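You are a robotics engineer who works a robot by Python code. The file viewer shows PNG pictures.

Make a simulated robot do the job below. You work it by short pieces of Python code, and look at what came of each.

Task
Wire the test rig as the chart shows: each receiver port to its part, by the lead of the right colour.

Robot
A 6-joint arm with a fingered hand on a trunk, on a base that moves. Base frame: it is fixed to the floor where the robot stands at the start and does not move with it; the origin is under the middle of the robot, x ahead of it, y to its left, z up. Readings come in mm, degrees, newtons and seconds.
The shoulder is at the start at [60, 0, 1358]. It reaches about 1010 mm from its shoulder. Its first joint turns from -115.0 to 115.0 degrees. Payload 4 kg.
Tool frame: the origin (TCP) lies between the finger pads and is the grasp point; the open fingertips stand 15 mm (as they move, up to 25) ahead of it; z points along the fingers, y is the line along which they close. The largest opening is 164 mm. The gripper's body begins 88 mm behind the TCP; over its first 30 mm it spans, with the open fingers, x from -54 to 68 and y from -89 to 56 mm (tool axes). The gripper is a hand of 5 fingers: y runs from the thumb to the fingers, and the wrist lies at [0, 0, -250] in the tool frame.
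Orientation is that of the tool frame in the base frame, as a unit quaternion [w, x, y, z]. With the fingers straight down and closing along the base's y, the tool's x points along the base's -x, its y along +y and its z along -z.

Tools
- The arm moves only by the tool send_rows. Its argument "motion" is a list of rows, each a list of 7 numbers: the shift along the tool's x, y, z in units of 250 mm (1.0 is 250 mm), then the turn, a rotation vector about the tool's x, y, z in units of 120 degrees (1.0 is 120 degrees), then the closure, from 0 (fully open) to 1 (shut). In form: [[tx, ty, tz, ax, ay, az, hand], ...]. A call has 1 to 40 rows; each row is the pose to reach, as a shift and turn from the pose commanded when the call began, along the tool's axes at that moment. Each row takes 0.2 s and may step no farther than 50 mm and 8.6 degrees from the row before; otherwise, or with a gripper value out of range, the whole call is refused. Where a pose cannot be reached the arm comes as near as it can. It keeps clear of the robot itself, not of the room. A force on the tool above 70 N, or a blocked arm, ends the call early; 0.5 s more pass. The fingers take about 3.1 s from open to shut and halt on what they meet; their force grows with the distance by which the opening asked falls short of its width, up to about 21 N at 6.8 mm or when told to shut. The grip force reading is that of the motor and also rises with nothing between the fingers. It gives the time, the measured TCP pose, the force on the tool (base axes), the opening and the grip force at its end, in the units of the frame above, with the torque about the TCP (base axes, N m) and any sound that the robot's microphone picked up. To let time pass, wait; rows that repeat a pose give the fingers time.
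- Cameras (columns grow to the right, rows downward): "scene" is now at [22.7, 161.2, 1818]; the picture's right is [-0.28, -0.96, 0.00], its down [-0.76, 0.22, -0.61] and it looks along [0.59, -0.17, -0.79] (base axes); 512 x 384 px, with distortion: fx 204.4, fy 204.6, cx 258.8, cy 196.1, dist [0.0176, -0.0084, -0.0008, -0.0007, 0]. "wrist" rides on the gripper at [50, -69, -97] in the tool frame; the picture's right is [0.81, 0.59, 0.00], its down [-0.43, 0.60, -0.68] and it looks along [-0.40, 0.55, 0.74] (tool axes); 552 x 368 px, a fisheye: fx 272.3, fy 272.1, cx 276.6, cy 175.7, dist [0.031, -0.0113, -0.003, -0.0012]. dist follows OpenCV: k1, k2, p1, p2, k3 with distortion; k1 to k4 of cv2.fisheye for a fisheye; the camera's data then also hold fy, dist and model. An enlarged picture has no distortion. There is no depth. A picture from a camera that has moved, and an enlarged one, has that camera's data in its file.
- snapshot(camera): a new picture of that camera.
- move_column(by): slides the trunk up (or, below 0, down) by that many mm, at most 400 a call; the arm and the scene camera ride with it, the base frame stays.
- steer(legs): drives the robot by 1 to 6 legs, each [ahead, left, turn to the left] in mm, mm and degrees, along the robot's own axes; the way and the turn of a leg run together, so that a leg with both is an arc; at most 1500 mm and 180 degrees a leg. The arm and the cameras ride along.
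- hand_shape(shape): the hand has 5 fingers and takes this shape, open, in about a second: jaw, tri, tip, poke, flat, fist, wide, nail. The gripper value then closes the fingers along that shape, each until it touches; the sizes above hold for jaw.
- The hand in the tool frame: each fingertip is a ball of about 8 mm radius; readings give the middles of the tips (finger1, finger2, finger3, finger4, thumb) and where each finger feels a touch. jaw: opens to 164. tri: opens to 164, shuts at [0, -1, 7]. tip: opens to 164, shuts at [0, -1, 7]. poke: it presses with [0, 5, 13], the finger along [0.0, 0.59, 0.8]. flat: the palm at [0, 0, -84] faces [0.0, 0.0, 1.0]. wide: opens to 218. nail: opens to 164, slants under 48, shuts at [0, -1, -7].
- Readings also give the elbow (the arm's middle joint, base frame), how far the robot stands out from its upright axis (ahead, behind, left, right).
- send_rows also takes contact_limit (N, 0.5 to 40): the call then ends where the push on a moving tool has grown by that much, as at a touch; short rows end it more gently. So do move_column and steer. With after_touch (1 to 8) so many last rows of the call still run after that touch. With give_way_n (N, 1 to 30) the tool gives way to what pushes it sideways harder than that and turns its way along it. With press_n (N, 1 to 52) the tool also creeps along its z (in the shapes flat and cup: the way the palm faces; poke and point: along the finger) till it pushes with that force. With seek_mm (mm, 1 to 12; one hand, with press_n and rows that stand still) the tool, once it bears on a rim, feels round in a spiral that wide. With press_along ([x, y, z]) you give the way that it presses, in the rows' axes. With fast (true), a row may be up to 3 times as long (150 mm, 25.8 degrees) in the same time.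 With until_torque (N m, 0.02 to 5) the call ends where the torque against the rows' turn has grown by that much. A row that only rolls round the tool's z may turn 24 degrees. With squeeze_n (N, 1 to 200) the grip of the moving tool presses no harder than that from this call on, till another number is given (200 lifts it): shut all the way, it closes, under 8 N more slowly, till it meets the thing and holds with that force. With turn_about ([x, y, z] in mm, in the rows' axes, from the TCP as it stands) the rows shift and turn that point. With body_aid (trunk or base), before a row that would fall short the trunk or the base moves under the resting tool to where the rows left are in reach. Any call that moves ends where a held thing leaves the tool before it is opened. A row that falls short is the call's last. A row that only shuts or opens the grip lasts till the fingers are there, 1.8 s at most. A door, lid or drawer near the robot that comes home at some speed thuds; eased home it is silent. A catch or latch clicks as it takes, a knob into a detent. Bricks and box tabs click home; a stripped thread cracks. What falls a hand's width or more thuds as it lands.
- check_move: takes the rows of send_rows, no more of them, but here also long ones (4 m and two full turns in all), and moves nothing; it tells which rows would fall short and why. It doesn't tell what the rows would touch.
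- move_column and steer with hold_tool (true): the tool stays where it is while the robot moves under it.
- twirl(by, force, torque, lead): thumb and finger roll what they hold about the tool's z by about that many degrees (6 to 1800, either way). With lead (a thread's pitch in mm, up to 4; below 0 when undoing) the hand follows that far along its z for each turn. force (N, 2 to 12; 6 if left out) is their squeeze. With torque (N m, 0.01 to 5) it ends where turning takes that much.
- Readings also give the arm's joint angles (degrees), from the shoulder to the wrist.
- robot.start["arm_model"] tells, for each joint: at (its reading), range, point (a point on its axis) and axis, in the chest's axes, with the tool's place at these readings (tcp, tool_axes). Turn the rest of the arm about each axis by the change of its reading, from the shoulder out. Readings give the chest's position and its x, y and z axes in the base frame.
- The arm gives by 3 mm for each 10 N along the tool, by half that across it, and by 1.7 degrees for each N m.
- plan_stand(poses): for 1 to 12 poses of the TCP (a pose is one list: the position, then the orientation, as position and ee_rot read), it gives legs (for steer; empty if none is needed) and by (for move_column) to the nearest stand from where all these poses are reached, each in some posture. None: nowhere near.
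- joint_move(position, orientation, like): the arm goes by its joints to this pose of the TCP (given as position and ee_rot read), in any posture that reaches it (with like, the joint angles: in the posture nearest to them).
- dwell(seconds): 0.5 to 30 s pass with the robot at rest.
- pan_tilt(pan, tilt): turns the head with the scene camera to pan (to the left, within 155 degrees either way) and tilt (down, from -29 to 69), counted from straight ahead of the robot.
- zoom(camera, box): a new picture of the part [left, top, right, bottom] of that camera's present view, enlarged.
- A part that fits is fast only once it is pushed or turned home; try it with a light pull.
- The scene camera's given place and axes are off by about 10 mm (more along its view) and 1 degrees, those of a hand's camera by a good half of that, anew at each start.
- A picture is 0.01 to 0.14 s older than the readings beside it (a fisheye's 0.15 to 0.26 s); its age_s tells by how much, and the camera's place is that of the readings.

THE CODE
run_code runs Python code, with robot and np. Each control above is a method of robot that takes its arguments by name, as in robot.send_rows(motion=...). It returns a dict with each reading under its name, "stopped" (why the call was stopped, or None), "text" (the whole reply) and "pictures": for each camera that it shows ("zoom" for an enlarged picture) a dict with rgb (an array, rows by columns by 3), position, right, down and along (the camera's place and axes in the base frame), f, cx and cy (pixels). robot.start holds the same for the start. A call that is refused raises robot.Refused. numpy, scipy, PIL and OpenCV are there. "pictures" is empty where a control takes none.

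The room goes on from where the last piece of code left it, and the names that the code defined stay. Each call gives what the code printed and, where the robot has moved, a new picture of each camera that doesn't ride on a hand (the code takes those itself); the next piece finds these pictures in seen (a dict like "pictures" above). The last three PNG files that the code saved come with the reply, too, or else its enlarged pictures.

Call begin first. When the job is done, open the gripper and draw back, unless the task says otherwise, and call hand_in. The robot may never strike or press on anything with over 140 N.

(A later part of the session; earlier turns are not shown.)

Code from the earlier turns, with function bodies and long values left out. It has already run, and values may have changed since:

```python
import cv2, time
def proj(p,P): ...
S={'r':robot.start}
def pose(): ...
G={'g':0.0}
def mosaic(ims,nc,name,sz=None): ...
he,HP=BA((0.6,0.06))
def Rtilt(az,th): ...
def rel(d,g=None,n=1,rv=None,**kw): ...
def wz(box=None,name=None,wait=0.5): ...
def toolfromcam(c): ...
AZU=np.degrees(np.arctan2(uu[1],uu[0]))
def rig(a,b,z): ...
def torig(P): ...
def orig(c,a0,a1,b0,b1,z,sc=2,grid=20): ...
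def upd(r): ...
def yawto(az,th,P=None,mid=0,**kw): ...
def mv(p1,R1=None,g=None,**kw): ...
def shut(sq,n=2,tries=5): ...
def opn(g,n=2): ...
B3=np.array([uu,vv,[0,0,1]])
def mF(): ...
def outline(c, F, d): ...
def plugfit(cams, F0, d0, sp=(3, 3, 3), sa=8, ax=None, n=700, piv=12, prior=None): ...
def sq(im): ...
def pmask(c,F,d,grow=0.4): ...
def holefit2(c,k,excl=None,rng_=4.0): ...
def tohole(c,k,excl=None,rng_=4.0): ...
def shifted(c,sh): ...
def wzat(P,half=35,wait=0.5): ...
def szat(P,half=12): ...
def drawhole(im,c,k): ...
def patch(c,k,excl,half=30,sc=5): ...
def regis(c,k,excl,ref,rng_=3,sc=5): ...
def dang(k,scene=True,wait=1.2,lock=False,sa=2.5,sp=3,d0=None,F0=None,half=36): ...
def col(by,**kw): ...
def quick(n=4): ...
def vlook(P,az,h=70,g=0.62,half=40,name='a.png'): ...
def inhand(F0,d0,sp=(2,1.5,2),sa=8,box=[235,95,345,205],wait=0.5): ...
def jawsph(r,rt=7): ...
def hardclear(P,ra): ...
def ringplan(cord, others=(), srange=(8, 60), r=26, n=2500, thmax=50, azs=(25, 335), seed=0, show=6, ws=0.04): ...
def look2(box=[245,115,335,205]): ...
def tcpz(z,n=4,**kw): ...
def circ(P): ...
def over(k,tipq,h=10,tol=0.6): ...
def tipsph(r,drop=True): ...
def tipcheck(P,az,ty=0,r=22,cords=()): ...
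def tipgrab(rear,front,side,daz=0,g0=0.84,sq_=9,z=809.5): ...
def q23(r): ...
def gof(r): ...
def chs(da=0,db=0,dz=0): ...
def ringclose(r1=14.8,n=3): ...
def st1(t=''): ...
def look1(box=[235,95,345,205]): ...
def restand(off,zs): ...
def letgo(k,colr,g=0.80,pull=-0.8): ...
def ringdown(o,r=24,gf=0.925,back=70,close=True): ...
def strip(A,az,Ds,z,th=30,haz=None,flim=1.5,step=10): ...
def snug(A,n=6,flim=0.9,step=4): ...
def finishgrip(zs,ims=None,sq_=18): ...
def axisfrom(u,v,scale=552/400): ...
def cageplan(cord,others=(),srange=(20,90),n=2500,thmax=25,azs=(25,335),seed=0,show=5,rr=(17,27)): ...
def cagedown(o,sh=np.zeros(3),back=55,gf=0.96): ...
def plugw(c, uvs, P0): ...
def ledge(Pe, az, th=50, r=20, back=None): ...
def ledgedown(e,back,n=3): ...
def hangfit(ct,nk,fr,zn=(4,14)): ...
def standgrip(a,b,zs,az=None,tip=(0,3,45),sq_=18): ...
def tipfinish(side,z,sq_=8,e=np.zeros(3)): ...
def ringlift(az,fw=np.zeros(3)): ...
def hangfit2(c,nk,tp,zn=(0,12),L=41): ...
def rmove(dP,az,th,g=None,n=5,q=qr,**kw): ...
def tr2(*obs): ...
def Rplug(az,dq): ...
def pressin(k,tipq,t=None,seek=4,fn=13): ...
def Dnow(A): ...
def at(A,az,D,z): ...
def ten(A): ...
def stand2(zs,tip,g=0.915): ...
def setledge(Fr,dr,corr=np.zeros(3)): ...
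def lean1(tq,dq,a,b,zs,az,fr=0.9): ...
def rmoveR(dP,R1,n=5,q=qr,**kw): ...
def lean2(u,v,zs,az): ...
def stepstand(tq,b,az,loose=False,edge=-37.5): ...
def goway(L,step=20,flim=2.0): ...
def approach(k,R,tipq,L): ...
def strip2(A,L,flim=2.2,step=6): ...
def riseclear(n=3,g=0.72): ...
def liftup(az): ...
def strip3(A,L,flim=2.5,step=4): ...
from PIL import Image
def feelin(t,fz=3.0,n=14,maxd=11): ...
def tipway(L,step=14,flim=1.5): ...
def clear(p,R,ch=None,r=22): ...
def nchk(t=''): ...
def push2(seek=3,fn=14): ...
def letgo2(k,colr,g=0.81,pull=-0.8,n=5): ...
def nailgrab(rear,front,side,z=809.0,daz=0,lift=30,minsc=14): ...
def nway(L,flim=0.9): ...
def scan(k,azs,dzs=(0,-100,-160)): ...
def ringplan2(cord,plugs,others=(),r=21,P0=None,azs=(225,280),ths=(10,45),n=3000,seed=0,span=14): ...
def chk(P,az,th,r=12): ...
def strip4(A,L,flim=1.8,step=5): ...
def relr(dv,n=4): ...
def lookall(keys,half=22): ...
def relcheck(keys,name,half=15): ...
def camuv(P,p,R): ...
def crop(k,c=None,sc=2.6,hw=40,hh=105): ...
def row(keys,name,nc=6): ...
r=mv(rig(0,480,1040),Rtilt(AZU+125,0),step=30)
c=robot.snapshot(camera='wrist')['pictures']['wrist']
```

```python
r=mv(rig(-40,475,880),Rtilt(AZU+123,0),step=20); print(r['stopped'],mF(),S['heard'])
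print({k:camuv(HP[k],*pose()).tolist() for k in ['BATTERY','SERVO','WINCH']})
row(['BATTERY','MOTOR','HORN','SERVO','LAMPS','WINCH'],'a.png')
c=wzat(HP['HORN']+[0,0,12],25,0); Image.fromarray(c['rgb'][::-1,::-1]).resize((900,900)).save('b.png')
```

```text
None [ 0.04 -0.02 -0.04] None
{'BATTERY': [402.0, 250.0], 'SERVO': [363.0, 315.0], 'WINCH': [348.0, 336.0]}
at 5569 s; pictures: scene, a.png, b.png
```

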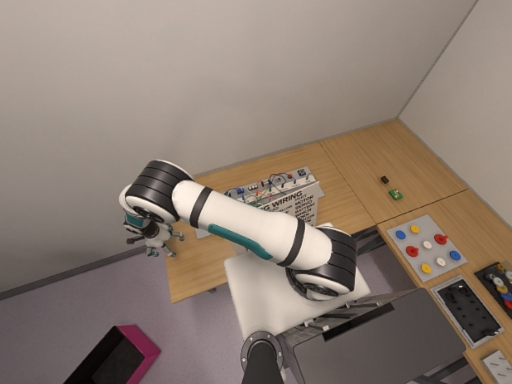

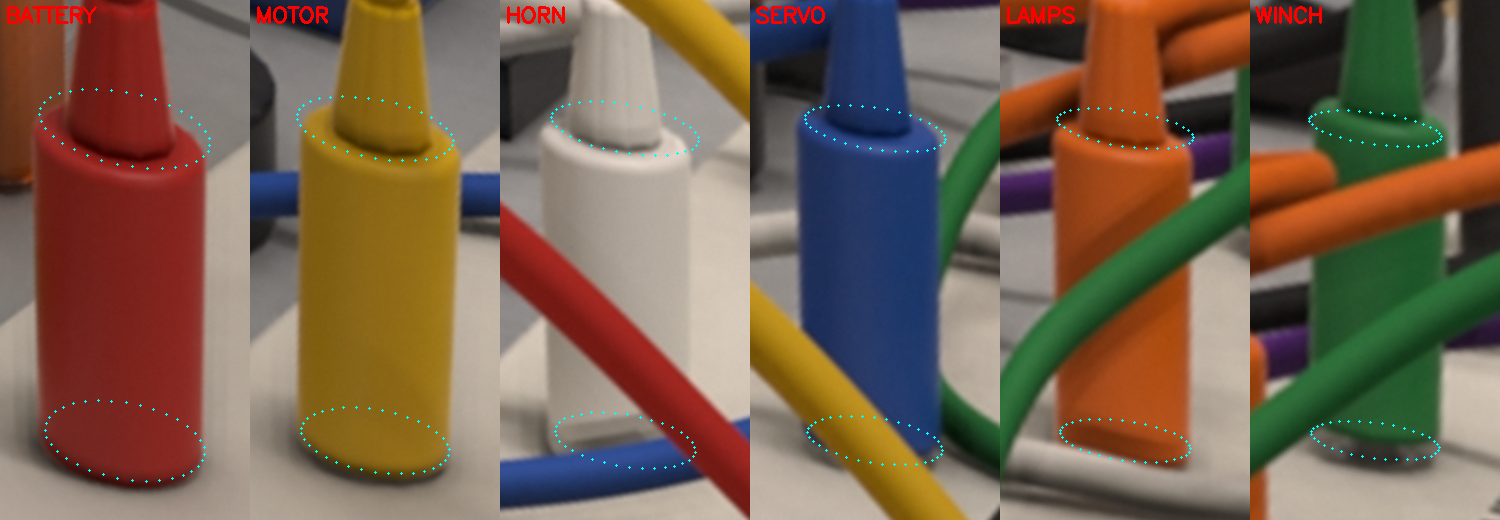

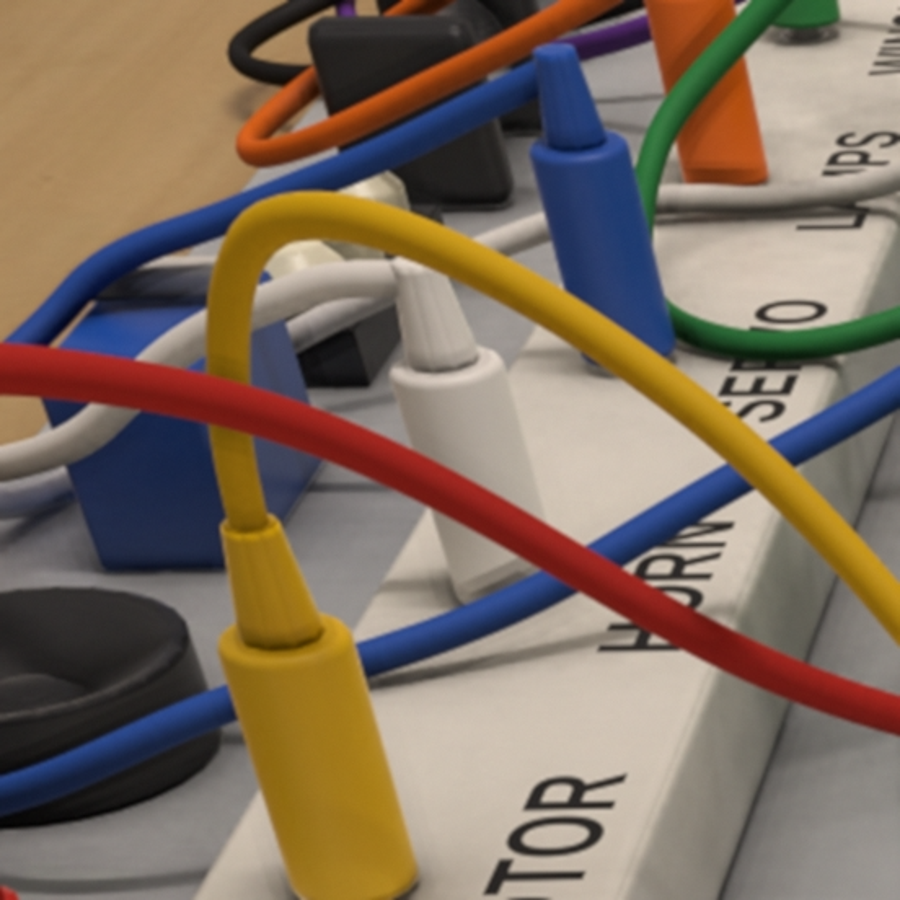

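```python
S['heard']=None
r=mv(rig(-10,475,1060),step=25); print(r['stopped'],mF())
r=mv(rig(90,280,1060),Rtilt(AZU+100,0),step=30); print(r['stopped'],mF())
r=mv(rig(86,-76,1040),Rtilt(AZU+40,0),g=0.35,step=30); print(r['stopped'],mF(),S['heard'])
c=wzat(HP['WINCH']+[0,0,20],75); i1=orig(c,-20,190,-180,60,850,sc=3.5,grid=20); Image.fromarray(i1).save('a.png')
for az in (21,35,60,93):
    print(az,[clear(rig(86.2,-76.1,z),Rtilt(AZU+az,0),chs(),r=22) for z in (950,850)])
```

```text
None [-0.51  0.25 -0.34]
None [-0.    0.22 -0.21]
None [ 0.44 -0.19  0.03] None
21 [{'q': array([ 10.,  50., 106.,   0.,  25., 149.]), 'm': 23.2, 'chart': 137.0, 'wall': 162.0, 'table': 135.0}, {'q': array([ 10.,  64.,  98.,   0.,  18., 149.]), 'm': 23.2, 'chart': 132.0, 'wall': 162.0, 'table': 35.0}]
35 [{'q': array([ 10.,  50., 106.,   0.,  25., 135.]), 'm': 37.2, 'chart': 137.0, 'wall': 160.0, 'table': 135.0}, {'q': array([ 10.,  64.,  98.,   0.,  18., 135.]), 'm': 37.2, 'chart': 132.0, 'wall': 160.0, 'table': 35.0}]
60 [{'q': array([ 10.,  50., 106.,   0.,  25., 110.]), 'm': 41.1, 'chart': 137.0, 'wall': 167.0, 'table': 135.0}, {'q': array([ 10.,  64.,  98.,   0.,  18., 110.]), 'm': 49.1, 'chart': 132.0, 'wall': 167.0, 'table': 35.0}]
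93 [{'q': array([ 10.,  50., 106.,   0.,  25.,  77.]), 'm': 41.1, 'chart': 137.0, 'wall': 198.0, 'table': 135.0}, {'q': array([10., 64., 98.,  0., 18., 77.]), 'm': 49.1, 'chart': 132.0, 'wall': 198.0, 'table': 35.0}]
at 5578 s; pictures: scene, a.png
```

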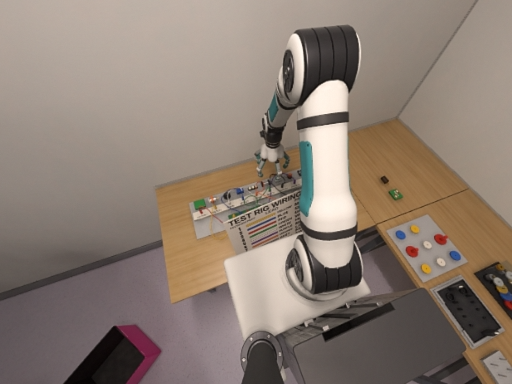

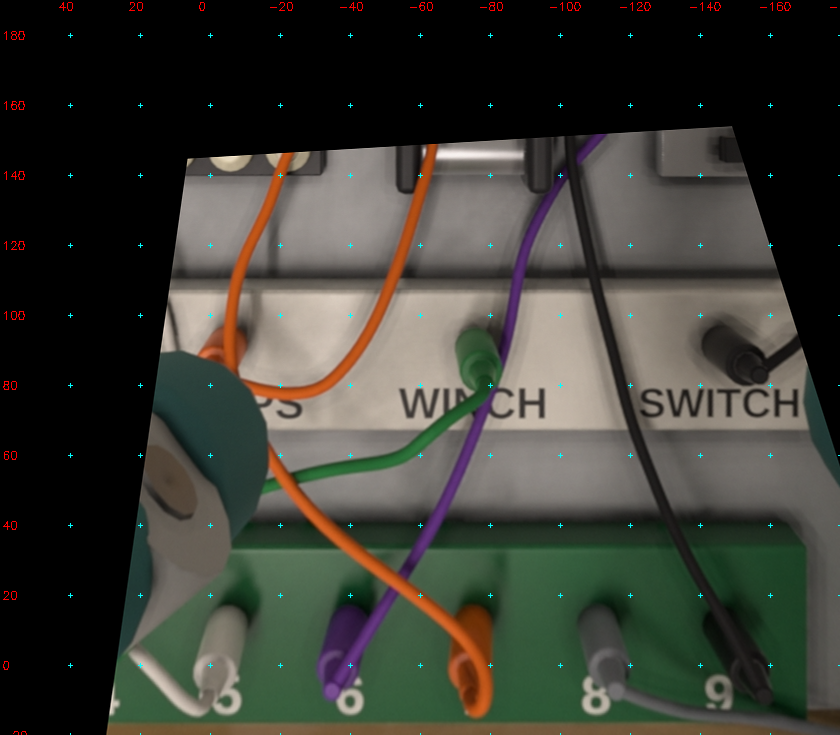

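```python
S['heard']=None
RW=Rtilt(AZU+63,0); qc=np.array([0,0.6,0])
r=mv(rig(86.2,-76.1,990)-RW@qc,RW,g=0.84,step=15); opn(0.84,3); print(r['stopped'],mF())
r=rel([0,0,925-pose()[0][2]],n=13,contact_limit=2.0); print(r['stopped'],mF(),S['heard']); print(S['r']['fingertips'])
c=wzat(HP['WINCH']+[0,0,15],28); F,d,inl=plugfit([c],HP['WINCH']+[0,0,1.5],[0,0,-1],sp=(2,2,0.3),sa=1.5,n=300); print(B3@(F-HP['WINCH']),B3@d,inl)
im=np.ascontiguousarray(c['rgb'].copy())
for (x,y),v in zip(*outline(c,F,d)[::2]):
    if v: cv2.circle(im,(int(x),int(y)),1,(0,255,255),-1)
p,R=toolfromcam(c); print('ring - plug',B3@(p+R@qc-(F-22*d)))
mosaic([im,wz([190,50,410,270],wait=0)['rgb']],2,'a.png')
```

```text
None [ 0.05 -0.2   0.27]
None [ 0.19 -0.08  0.06] None
[[20.3, -6.1, 6.8], [11.7, 17.3, 6.5], [-11.9, 16.9, 7.5], [-20.5, -5.9, 7.3], [-0.1, -22.0, 6.8]]
[ 0.33 -0.3   1.54] [-0.02  0.   -1.  ] 26
ring - plug [ 1.68  1.67 74.78]
at 5584 s; pictures: scene, a.png
```

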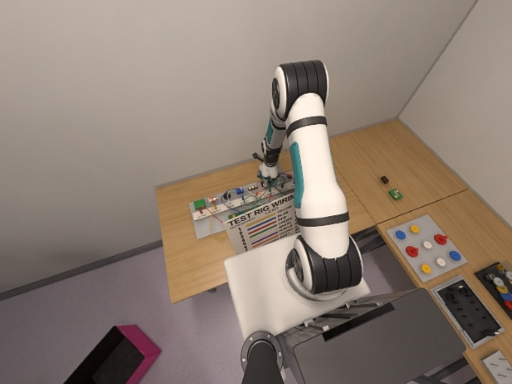

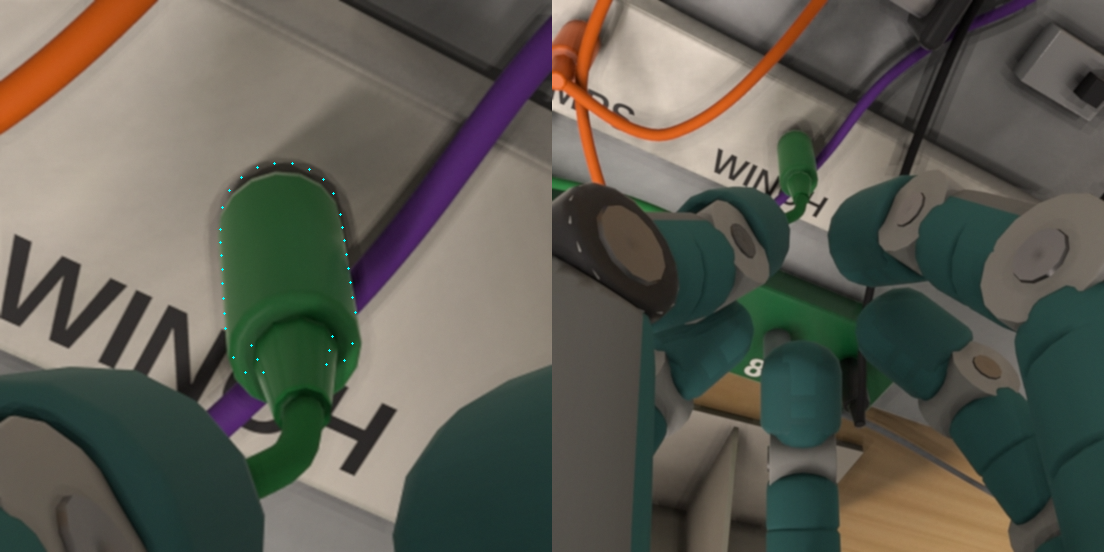

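```python
S['heard']=None
r=rel(B3.T@np.array([-2.0,-1.7,-30.]),n=8,contact_limit=1.8); print(r['stopped'],mF(),S['r'].get('touch'))
ims=[wz([210,70,370,230])['rgb']]
for z in (875,863,854):
    r=rel([0,0,z-pose()[0][2]],n=7,contact_limit=1.8); f=mF(); print(z,r['stopped'],f,S['r'].get('touch'),S['heard'])
    if z!=863 or r['stopped']: ims.append(wz([210,70,370,230])['rgb'])
    if r['stopped'] or np.linalg.norm(f)>1.8: break
mosaic(ims[:3],len(ims[:3]),'a.png',(500,500)); print(torig(pose()[0]))
```

```text
None [-0.21 -0.2   0.35] None
875 None [-0.34  0.28  0.82] None None
863 None [-0.15  0.16  0.3 ] None None
854 None [ 0.04  0.08 -0.14] None None
[ 87.21 -76.39 852.5 ]
at 5595 s; pictures: scene, a.png
```

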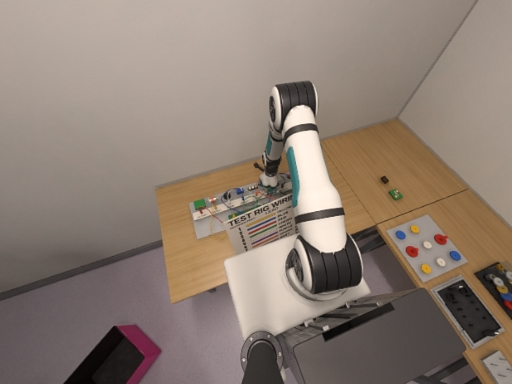

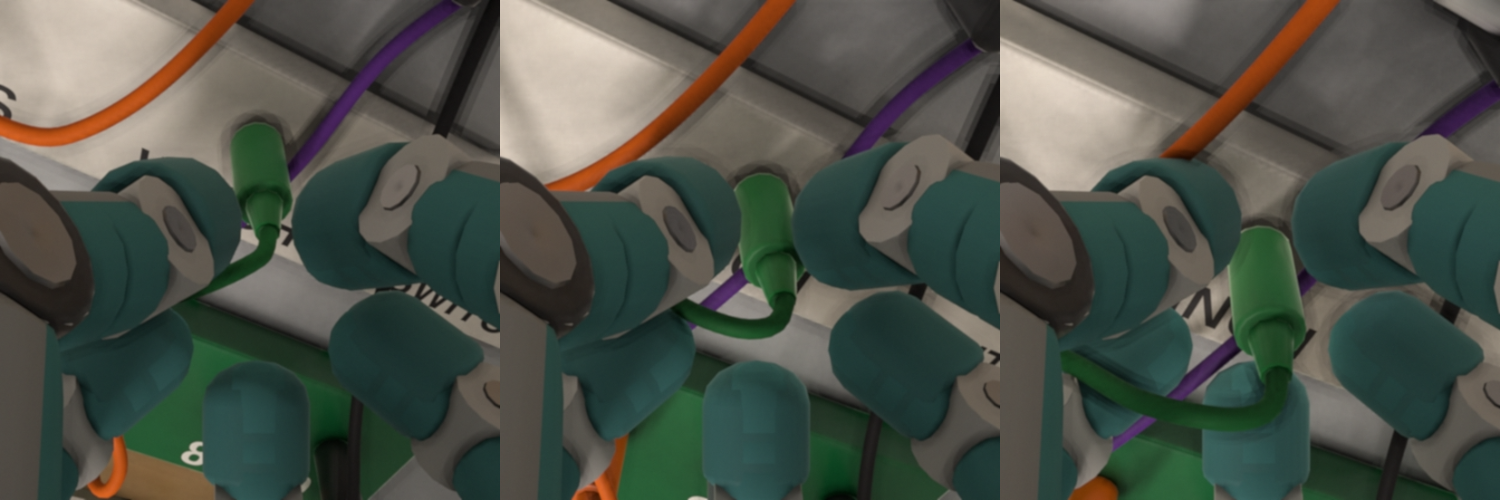

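```python
c=wz([245,115,335,205]); F,d,inl=plugfit([c],HP['WINCH']+[0,0,2.0],[0,0,-1],sp=(2,2,0.3),sa=1.5,n=300); p,R=toolfromcam(c)
e=B3@(p+R@np.array([0,0.6,6.7])-(F-18*d)); print('ring - plug',e,inl,B3@(F-HP['WINCH']))
im=np.ascontiguousarray(c['rgb'].copy())
for (x,y),v in zip(*outline(c,F,d)[::2]):
    if v: cv2.circle(im,(int(x),int(y)),1,(0,255,255),-1)
if np.linalg.norm(e[:2])>0.7: rel(B3.T@np.r_[-e[:2],0],n=3)
G['g']=0.92; upd(robot.send_rows(motion=[[0,0,0,0,0,0,0.92]]*3,squeeze_n=3)); st1('0.92'); print(mF())
mosaic([im,wz([245,115,335,205])['rgb']],2,'a.png')
```

```text
ring - plug [-1.46  0.01 -0.52] 25 [ 0.13 -0.31  2.62]
0.92 None 15.9 2.5 [[5.6, -1.5, 5.3], [3.9, 6.2, 4.9], [-5.6, 5.4, 6.0], [-7.9, -1.6, 5.0], None] [[8.4, 11.6, 5.5], [-0.5, -13.7, 4.4]]
[-0.2  -0.34 -0.11]
at 5598 s; pictures: scene, a.png
```

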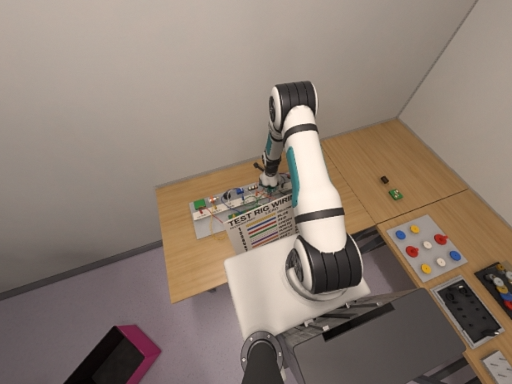

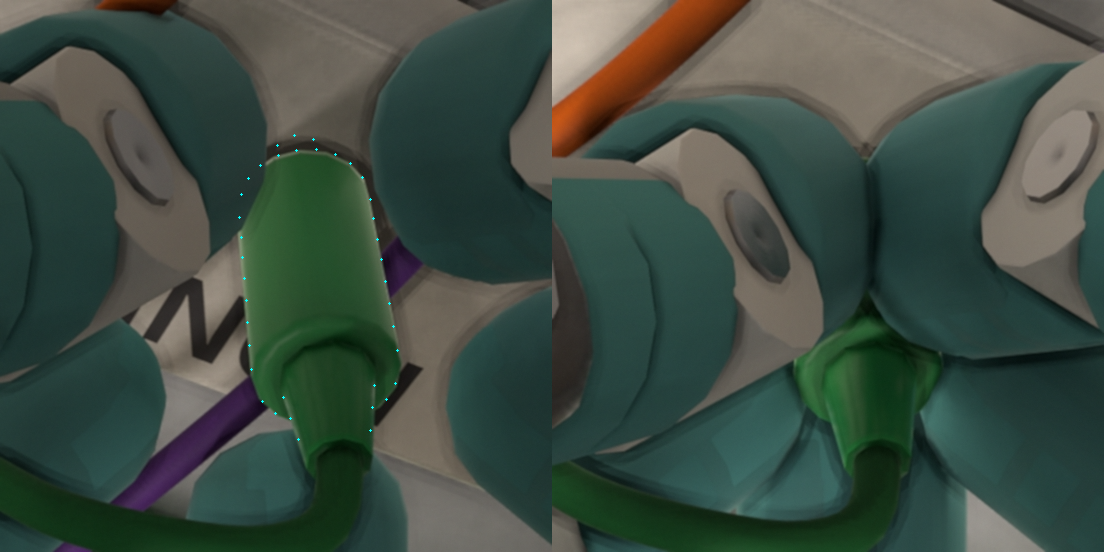

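```python
S['heard']=None
shut(18); f=mF(); print(f,S['heard']); z0=pose()[0][2]
def zw():
    c=wz([215,85,335,205],wait=0); return c
c0=zw()
for i in range(14):
    lat=np.clip(f[:2]*0.12,-0.4,0.4) if np.linalg.norm(f[:2])>1.2 else np.zeros(2)
    rel(B3.T@np.r_[lat,-0.7],n=2); f=mF(); print(round(z0-pose()[0][2],1),f,S['heard'],np.array(S['r']['fingertips'])[:,2].mean().round(1))
    if f[2]>13: break
c1=zw(); mosaic([c0['rgb'],c1['rgb']],2,'a.png'); st1()
```

```text
shut gap 14.5 ff 12.9 f2 [7.6 8.6 4.8] f3 [-7.3  9.2  5.4]
[[5.3, -1.4, 3.6], [3.8, 4.6, 5.0], [-4.2, 4.6, 4.8], [-6.1, -2.6, 4.5], [0.4, -6.2, 4.0]] [-0.65 -0.16  0.3 ]
[-0.71 -0.74 -0.12] None
0.4 [-1.32 -1.64  0.02] None 4.8
0.6 [-0.67 -0.88  2.24] None 4.7
0.6 [-0.63 -1.55  2.67] None 4.7
0.8 [-1.18 -0.34  4.93] None 4.7
0.8 [-0.59  0.27  5.4 ] None 4.7
1.3 [-1.02 -0.4   6.91] None 4.7
1.6 [-1.47  0.11  7.  ] None 4.7
3.0 [-1.39 -1.4   6.18] None 4.7
3.1 [-1.07 -0.44  7.38] None 4.7
3.2 [-1.22 -0.36 10.15] None 4.7
3.2 [-1.51  0.11  9.54] None 4.7
3.3 [-0.99 -1.62  9.78] None 4.4
3.4 [-2.86 -1.01 12.92] None 4.3
3.4 [-2.59 -0.25 12.52] None 4.3
 None 13.7 18.0 [[5.8, -1.5, 4.9], [3.1, 4.4, 5.4], [-3.9, 4.8, 5.6], [-4.8, -1.6, 4.2], [0.4, -6.3, 3.8]] [[7.0, 9.1, 4.3], [-0.3, -11.4, 4.5]]
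at 5615 s; pictures: scene, a.png
```

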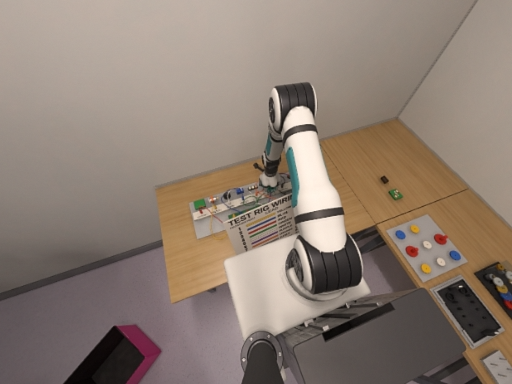

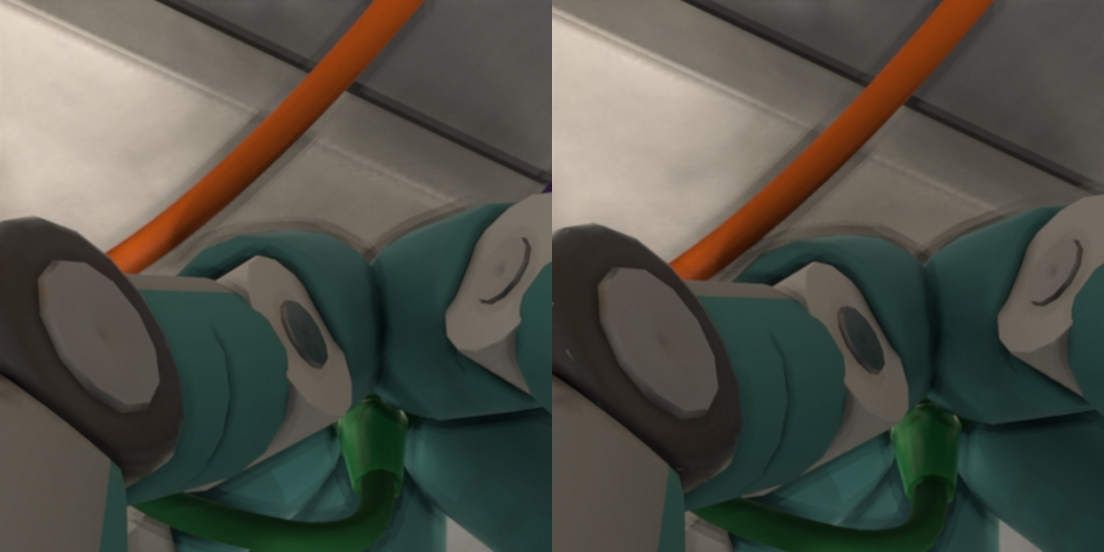

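```python
def unload_go(g=0.84,n=5):
    for i in range(14):
        f=mF()
        if f[2]<3.0: break
        lat=np.clip(f[:2]*0.12,-0.4,0.4) if np.linalg.norm(f[:2])>1.2 else np.zeros(2)
        rel(B3.T@np.r_[lat,0.9 if f[2]>6 else 0.4],n=2)
    print('unloaded',f,pose()[0][2]); opn(g,3); ims=[wz([210,70,370,230])['rgb']]; print('open',mF(),S['r'].get('touch'),S['heard'])
    for i in range(n):
        r=rel([0,0,16],n=4,contact_limit=1.6); f=mF(); print(r['stopped'],f,S['r'].get('touch'),S['heard'])
        if i in (1,n-1) or r['stopped']: ims.append(wz([190,50,410,270],wait=0)['rgb'])
        if r['stopped'] or S['heard'] or f[2]<-1.3: break
    mosaic(ims[:3],len(ims[:3]),'a.png',(480,480))
unload_go()
```

```text
unloaded [0.51 0.61 2.99] 849.9
open [-0.03 -0.12  0.28] None None
None [-0.25 -0.19  0.07] None None
None [ 0.25 -0.22 -0.04] None None
None [0.   0.25 0.04] None None
None [ 0.01 -0.04  0.18] None None
None [ 0.37 -0.14  0.  ] None None
at 5635 s; pictures: scene, a.png
```

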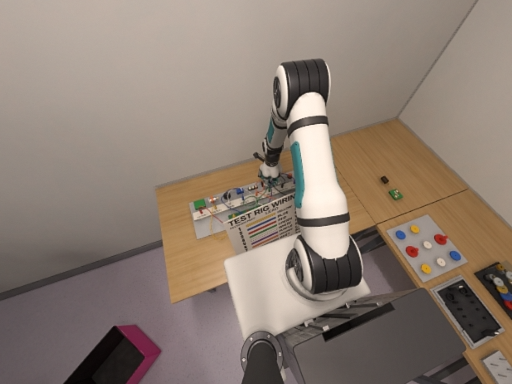

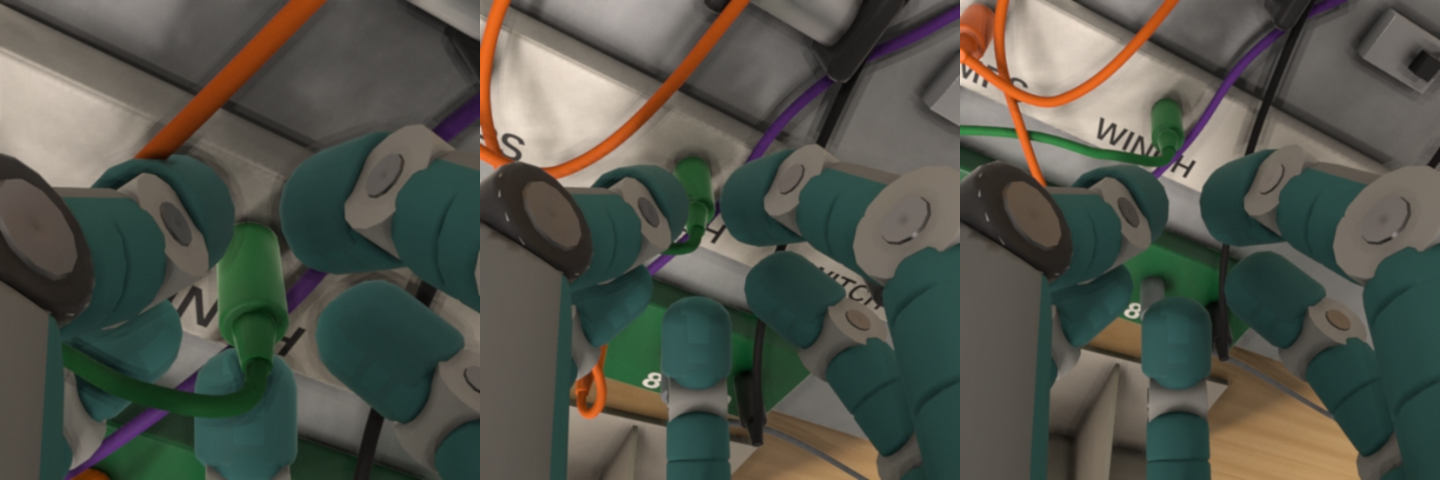

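```python
def hover(k,az,g=0.84,z=925,zt=975):
    S['heard']=None
    r=rel([0,0,zt-pose()[0][2]],n=8,contact_limit=None) if False else mv(np.r_[pose()[0][:2],zt],step=12)
    R=Rtilt(AZU+az,0); a_,b_,_=torig(HP[k]); print([clear(rig(a_,b_,zz),R,chs(),r=22) for zz in (zt,848)])
    r=mv(rig(a_,b_,zt)-R@qc,R,g=g,step=15); opn(g,2); print(r['stopped'],mF())
    c0=wz([150,0,430,280],wait=0)
    r=rel([0,0,z-pose()[0][2]],n=12,contact_limit=1.8); print(r['stopped'],mF(),S['heard'])
    c=wzat(HP[k]+[0,0,15],28); e,im=ringerr(k,c); mosaic([c0['rgb'],im],2,'a.png'); return e
def ringerr(k,c,h=1.0):
    F,d,inl=plugfit([c],HP[k]+[0,0,h],[0,0,-1],sp=(2,2,0.3),sa=1.5,n=300); p,R=toolfromcam(c)
    e=B3@(p+R@np.array([0,0.6,6.7])-(F-18*d)); print('ring - plug',e,inl,B3@(F-HP[k]))
    im=np.ascontiguousarray(c['rgb'].copy())
    for (x,y),v in zip(*outline(c,F,d)[::2]):
        if v: cv2.circle(im,(int(x),int(y)),1,(0,255,255),-1)
    return e,im
e=hover('SERVO',35)
```

```text
[{'q': array([ -8.,  46., 108.,   0.,  26., 153.]), 'm': 19.5, 'chart': 146.0, 'wall': 160.0, 'table': 160.0}, {'q': array([ -8.,  64.,  98.,   0.,  17., 153.]), 'm': 19.5, 'chart': 144.0, 'wall': 160.0, 'table': 33.0}]
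None [-0.01 -0.01  0.2 ]
None [ 0.06  0.04 -0.28] None
ring - plug [-0.82  0.09 73.22] 26 [0.47 0.52 1.24]
at 5644 s; pictures: scene, a.png
```

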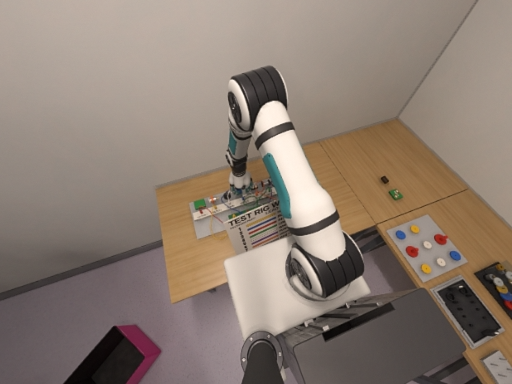

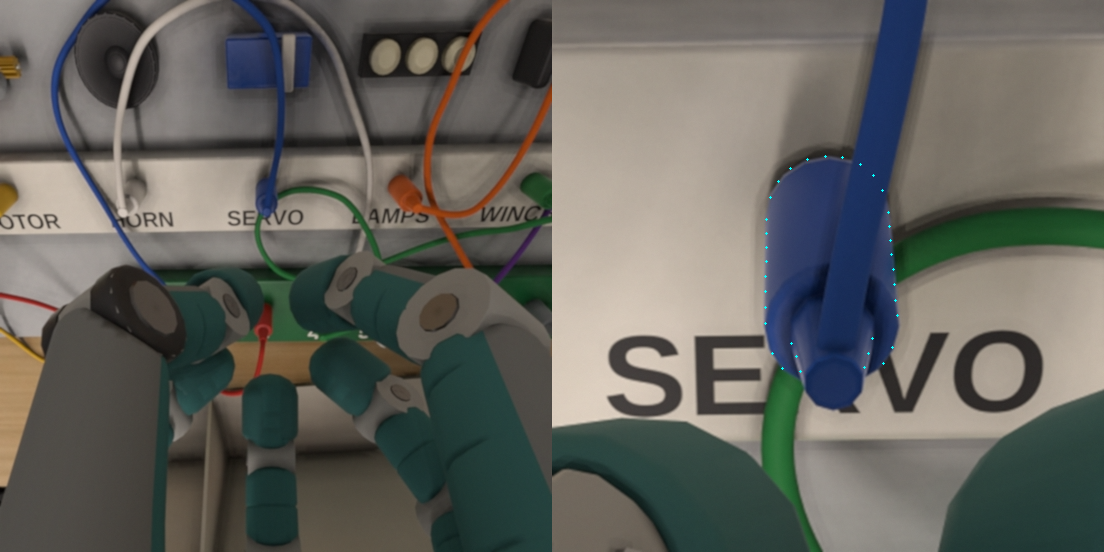

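```python
def downto(k,e,zf=852.5):
    S['heard']=None
    r=rel(B3.T@np.r_[-e[:2],890-pose()[0][2]],n=8,contact_limit=1.8); print(r['stopped'],mF(),S['r'].get('touch'))
    ims=[]
    for z in (875,863,zf):
        if r['stopped']: break
        r=rel([0,0,z-pose()[0][2]],n=7,contact_limit=1.8); f=mF(); print(z,r['stopped'],f,S['r'].get('touch'),S['heard'])
        if z==875: ims.append(wz([210,70,370,230],wait=0)['rgb'])
        if np.linalg.norm(f)>1.8: break
    ims.append(wz([210,70,370,230],wait=0)['rgb'])
    e,im=ringerr(k,wz([245,115,335,205],wait=0)); ims.append(im)
    mosaic(ims,len(ims),'a.png',(500,500)); print(torig(pose()[0])); return e
e=downto('SERVO',e)
```

```text
None [-0.34  0.04  0.03] None
875 None [0.52 0.2  0.33] None None
863 None [-0.15  0.09  0.46] None None
852.5 None [-0.12 -0.11  0.05] None None
ring - plug [-1.45 -0.86  0.4 ] 18 [0.55 0.37 1.98]
[ 86.37  75.39 853.1 ]
at 5653 s; pictures: scene, a.png
```

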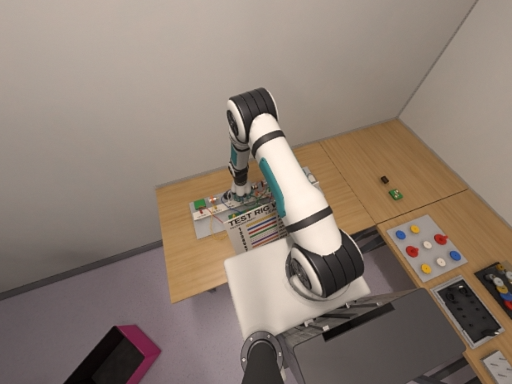

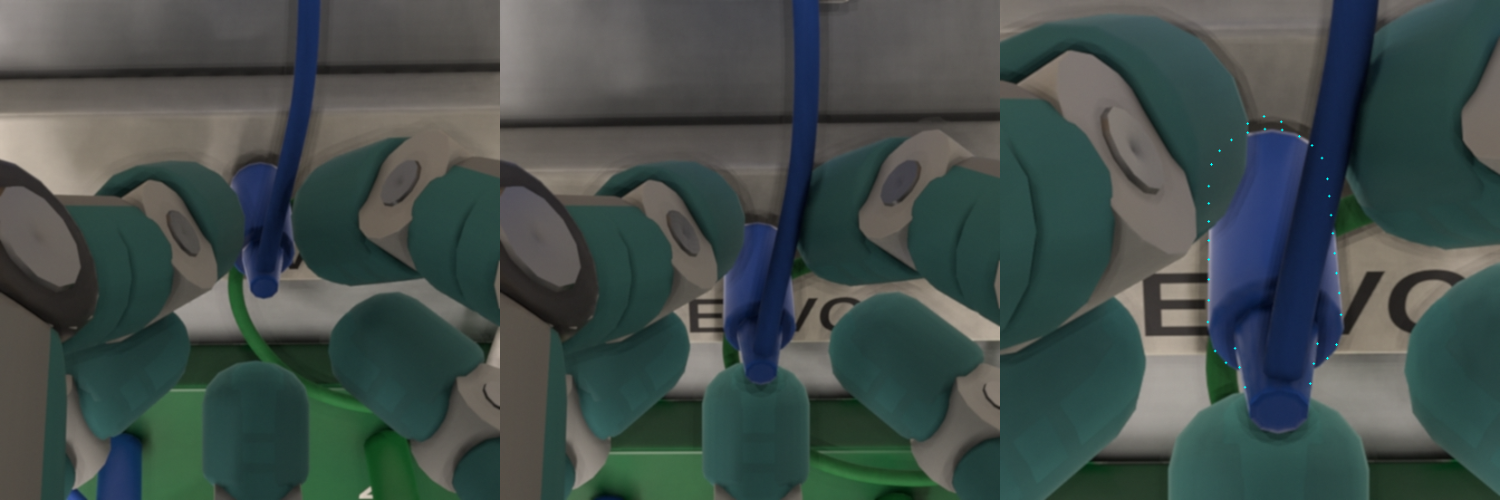

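```python
def grippress(e,fmax=12):
    S['heard']=None
    if np.linalg.norm(e[:2])>0.7: rel(B3.T@np.r_[-e[:2],0],n=3)
    G['g']=0.92; upd(robot.send_rows(motion=[[0,0,0,0,0,0,0.92]]*3,squeeze_n=3)); st1('0.92'); f=mF(); print(f)
    if np.linalg.norm(f)>3: raise RuntimeError('side force')
    shut(18); f=mF(); print(f,S['heard']); z0=pose()[0][2]; c0=wz([215,85,335,205],wait=0); L=[]
    if f[2]<-3: rel([0,0,-0.7],n=2); f=mF()
    for i in range(16):
        lat=np.clip(f[:2]*0.12,-0.4,0.4) if np.linalg.norm(f[:2])>1.2 else np.zeros(2)
        rel(B3.T@np.r_[lat,-0.7],n=2); f=mF(); L.append((round(z0-pose()[0][2],1),f.round(1).tolist()))
        if f[2]>fmax: break
    print(L,S['heard']); mosaic([c0['rgb'],wz([215,85,335,205],wait=0)['rgb']],2,'b.png',(400,400)); st1()
grippress(e)
```

```text
0.92 None 15.1 3.1 [[5.8, -0.8, 6.3], [4.6, 5.5, 6.2], [-3.7, 4.6, 4.7], [-7.0, -2.5, 4.5], [-1.7, -7.5, 4.0]] [[8.0, 10.6, 5.6], [0.1, -12.7, 6.6]]
[-0.25 -0.43  0.12]
shut gap 13.4 ff 12.7 f2 [6.9 8.6 5.2] f3 [-7.3  9.3  4.9]
[[5.9, -0.8, 4.9], [3.3, 5.6, 4.5], [-4.0, 5.0, 5.6], [-5.8, -2.3, 3.6], [-0.1, -6.1, 5.3]] [-0.87 -1.13  0.5 ]
[-0.44 -0.39  0.39] None
[(np.float64(2.1), [-0.1, -1.2, 1.5]), (np.float64(2.2), [-1.4, -0.7, 2.8]), (np.float64(2.3), [-1.4, -0.6, 2.9]), (np.float64(1.3), [-1.6, -0.6, 6.7]), (np.float64(1.3), [-1.8, -0.2, 7.0]), (np.float64(1.3), [-1.6, -0.7, 7.0]), (np.float64(1.7), [-1.2, 0.4, 7.0]), (np.float64(3.8), [-1.1, 0.6, 7.1]), (np.float64(3.9), [-1.1, -1.0, 7.4]), (np.float64(2.1), [-0.9, -1.3, 10.2]), (np.float64(2.3), [-1.8, -1.5, 12.9])] None
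 None 14.1 18.1 [[5.6, -0.7, 4.0], [2.7, 6.4, 4.9], [-3.9, 5.1, 4.7], [-5.4, -1.8, 4.3], [1.0, -6.2, 3.6]] [[6.9, 8.6, 5.2], [-0.5, -11.2, 3.6]]
at 5669 s; pictures: scene, b.png
```

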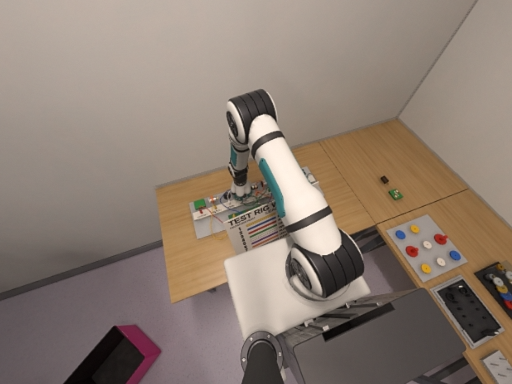

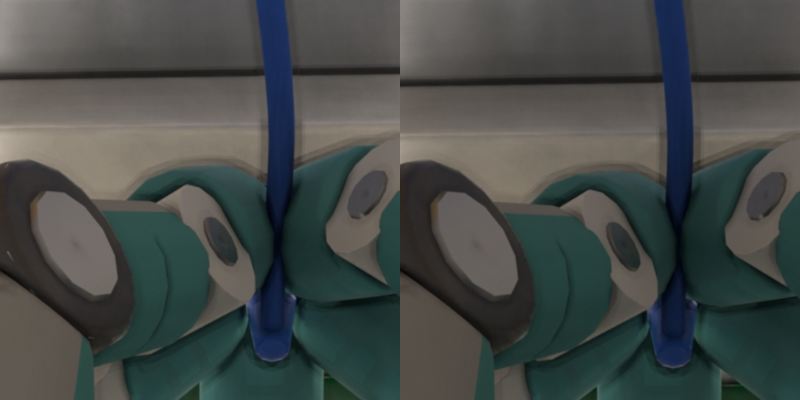

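```python
unload_go(g=0.81)
```

```text
unloaded [0.88 1.43 2.77] 850.9
open [-0.43  0.01 -0.12] None None
None [ 0.36 -0.29  0.23] None None
None [ 0.25 -0.11  0.05] None None
None [-0.01  0.04 -0.02] None None
None [-0.06 -0.08 -0.06] None None
None [ 0.22 -0.04  0.17] None None
at 5686 s; pictures: scene, a.png
```

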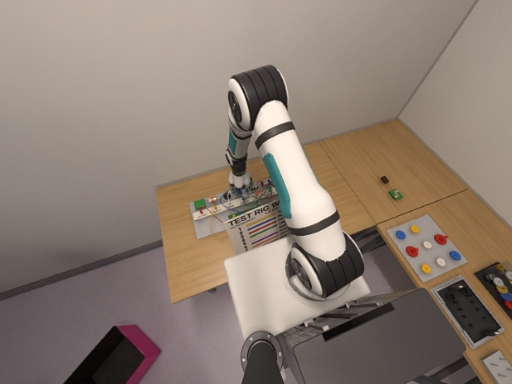

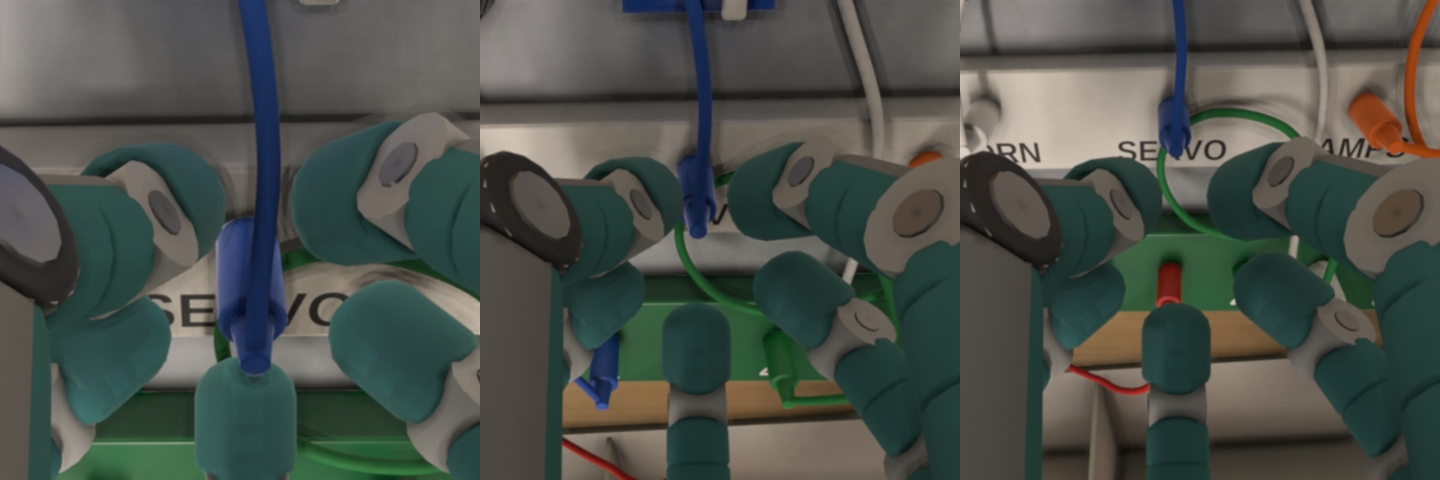

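```python
for k in ('3','6','7'):
    a_,b_,_=torig(HP[k]); print(k,[(az,[clear(rig(a_,b_,zz),Rtilt(AZU+az,0),chs(),r=22)['chart'] for zz in (975,850)]) for az in (35,71,107)])
e=hover('3',71,g=0.87,z=935)
```

```text
3 [(35, [62.0, 68.0]), (71, [62.0, 68.0]), (107, [62.0, 68.0])]
6 [(35, [52.0, 58.0]), (71, [52.0, 58.0]), (107, [52.0, 58.0])]
7 [(35, [49.0, 55.0]), (71, [49.0, 55.0]), (107, [49.0, 55.0])]
[{'q': array([ -9.,  39., 124.,   0.,  17., 118.]), 'm': 23.1, 'chart': 62.0, 'wall': 261.0, 'table': 160.0}, {'q': array([ -9.,  60., 114.,   0.,   6., 118.]), 'm': 33.1, 'chart': 68.0, 'wall': 261.0, 'table': 33.0}]
None [-0.19  0.19 -0.16]
None [-0.02  0.04  0.12] None
ring - plug [-0.96 -1.24 81.46] 33 [0.38 0.76 2.14]
at 5693 s; pictures: scene, a.png
```

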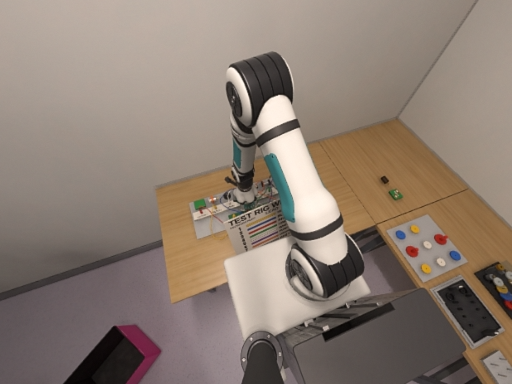

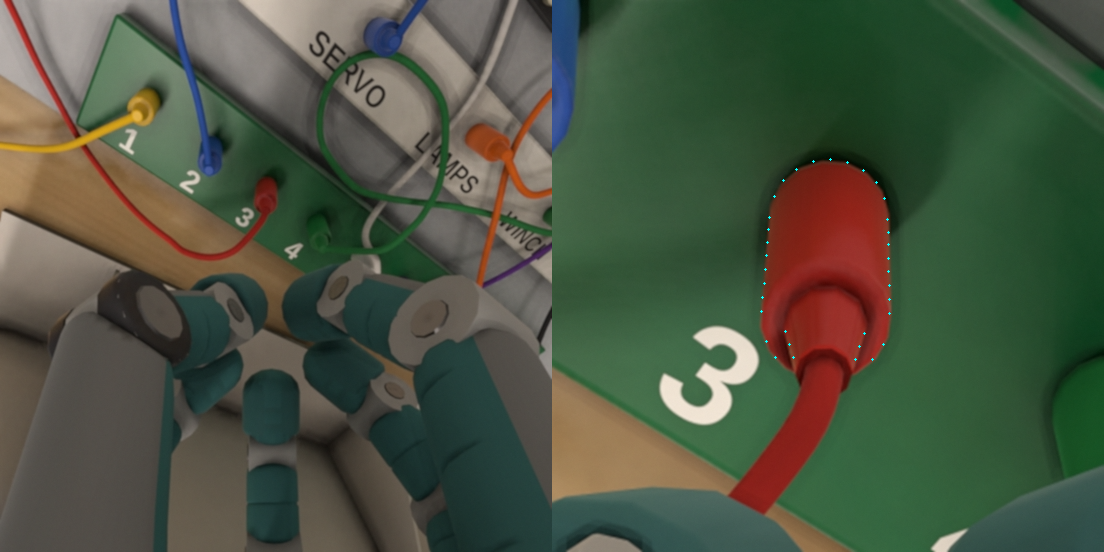

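```python
R=Rtilt(AZU+37,0); r=mv(rig(0,75.8,935)-R@qc,R,step=10); print(r['stopped'],mF())
e,im=ringerr('3',wzat(HP['3']+[0,0,15],28)); e=downto('3',e,853.5)
```

```text
None [-0.29  0.25 -0.08]
ring - plug [-1.04 -0.54 80.46] 25 [-0.2   1.79  2.14]
None [0.31 0.1  0.11] None
875 stopped in row 7: the force on the tool changed by as much as was asked; the commanded pose now lies on the row's line, as far along as the tool got [-0.32 -0.16  1.61] None None
ring - plug [-1.02  0.78 22.04] 12 [ 1.45 -0.45  1.03]
[  1.    77.48 873.8 ]
at 5701 s; pictures: scene, a.png
```

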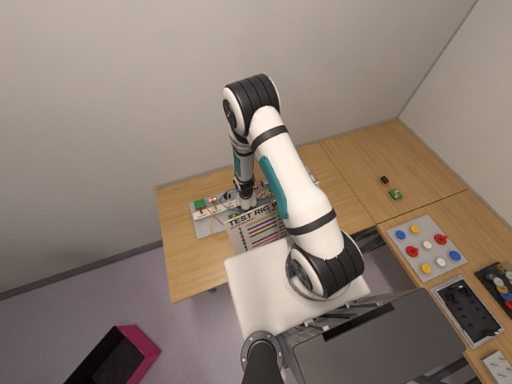

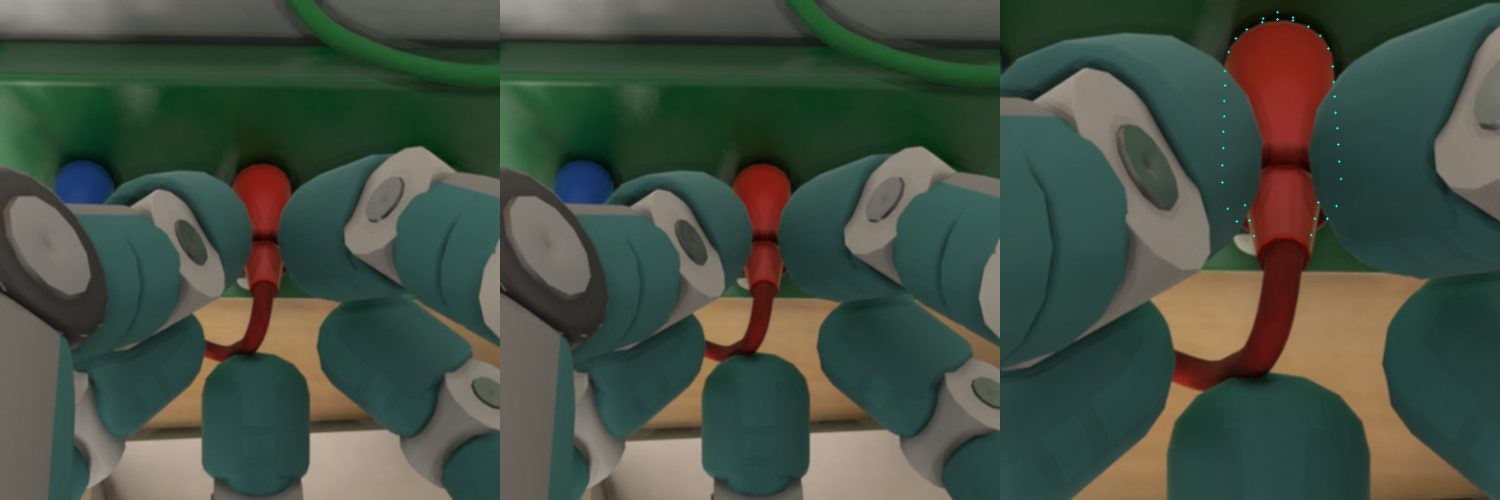

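```python
S['heard']=None
rel([0,0,16],n=5); opn(0.80,3); print(mF()); ims=[wz([190,70,390,270],wait=0)['rgb']]
for z in (878,868):
    r=rel([0,0,z-pose()[0][2]],n=7,contact_limit=1.8); f=mF(); print(z,r['stopped'],f,S['r'].get('touch'),S['heard']); ims.append(wz([190,70,390,270],wait=0)['rgb'])
    if r['stopped']: break
mosaic(ims,len(ims),'a.png',(500,500))
```

```text
[-0.05 -0.09 -0.17]
878 None [0.19 0.24 0.35] None None
868 None [-0.66  0.15  1.38] None None
at 5708 s; pictures: scene, a.png
```

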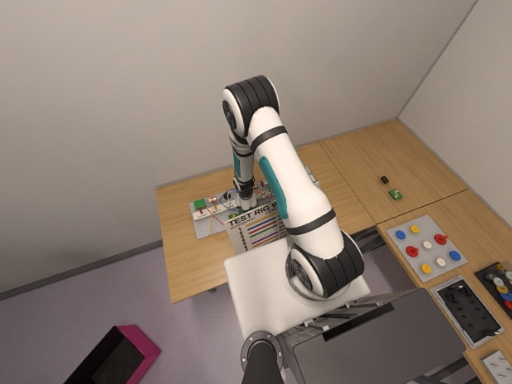

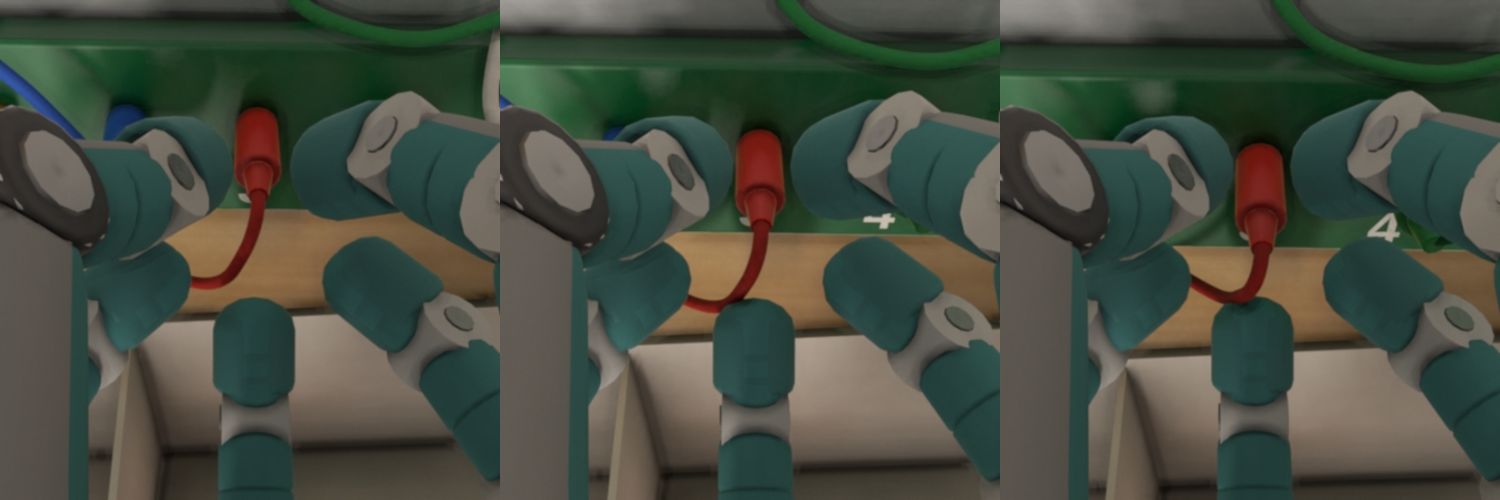

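```python
S['heard']=None
rel([0,0,895-pose()[0][2]],n=6); p=pose()[0]; R=Rtilt(AZU+67,0); r=mv(p,R,step=10); opn(0.83,2); print(mF()); ims=[wz([190,70,390,270],wait=0)['rgb']]
for z in (878,867):
    r=rel([0,0,z-pose()[0][2]],n=7,contact_limit=1.8); f=mF(); print(z,r['stopped'],f,S['r'].get('touch'),S['heard']); ims.append(wz([190,70,390,270],wait=0)['rgb'])
    if r['stopped']: break
mosaic(ims,len(ims),'a.png',(500,500)); e,im=ringerr('3',wz([245,105,335,195],wait=0))
```

```text
[ 0.2  -0.06 -0.12]
878 None [-0.16 -0.16 -0.32] None None
867 None [-0.34 -0.22  0.34] None None
ring - plug [-0.49  0.26 15.53] 21 [-0.2  -0.64  2.67]
at 5716 s; pictures: scene, a.png
```

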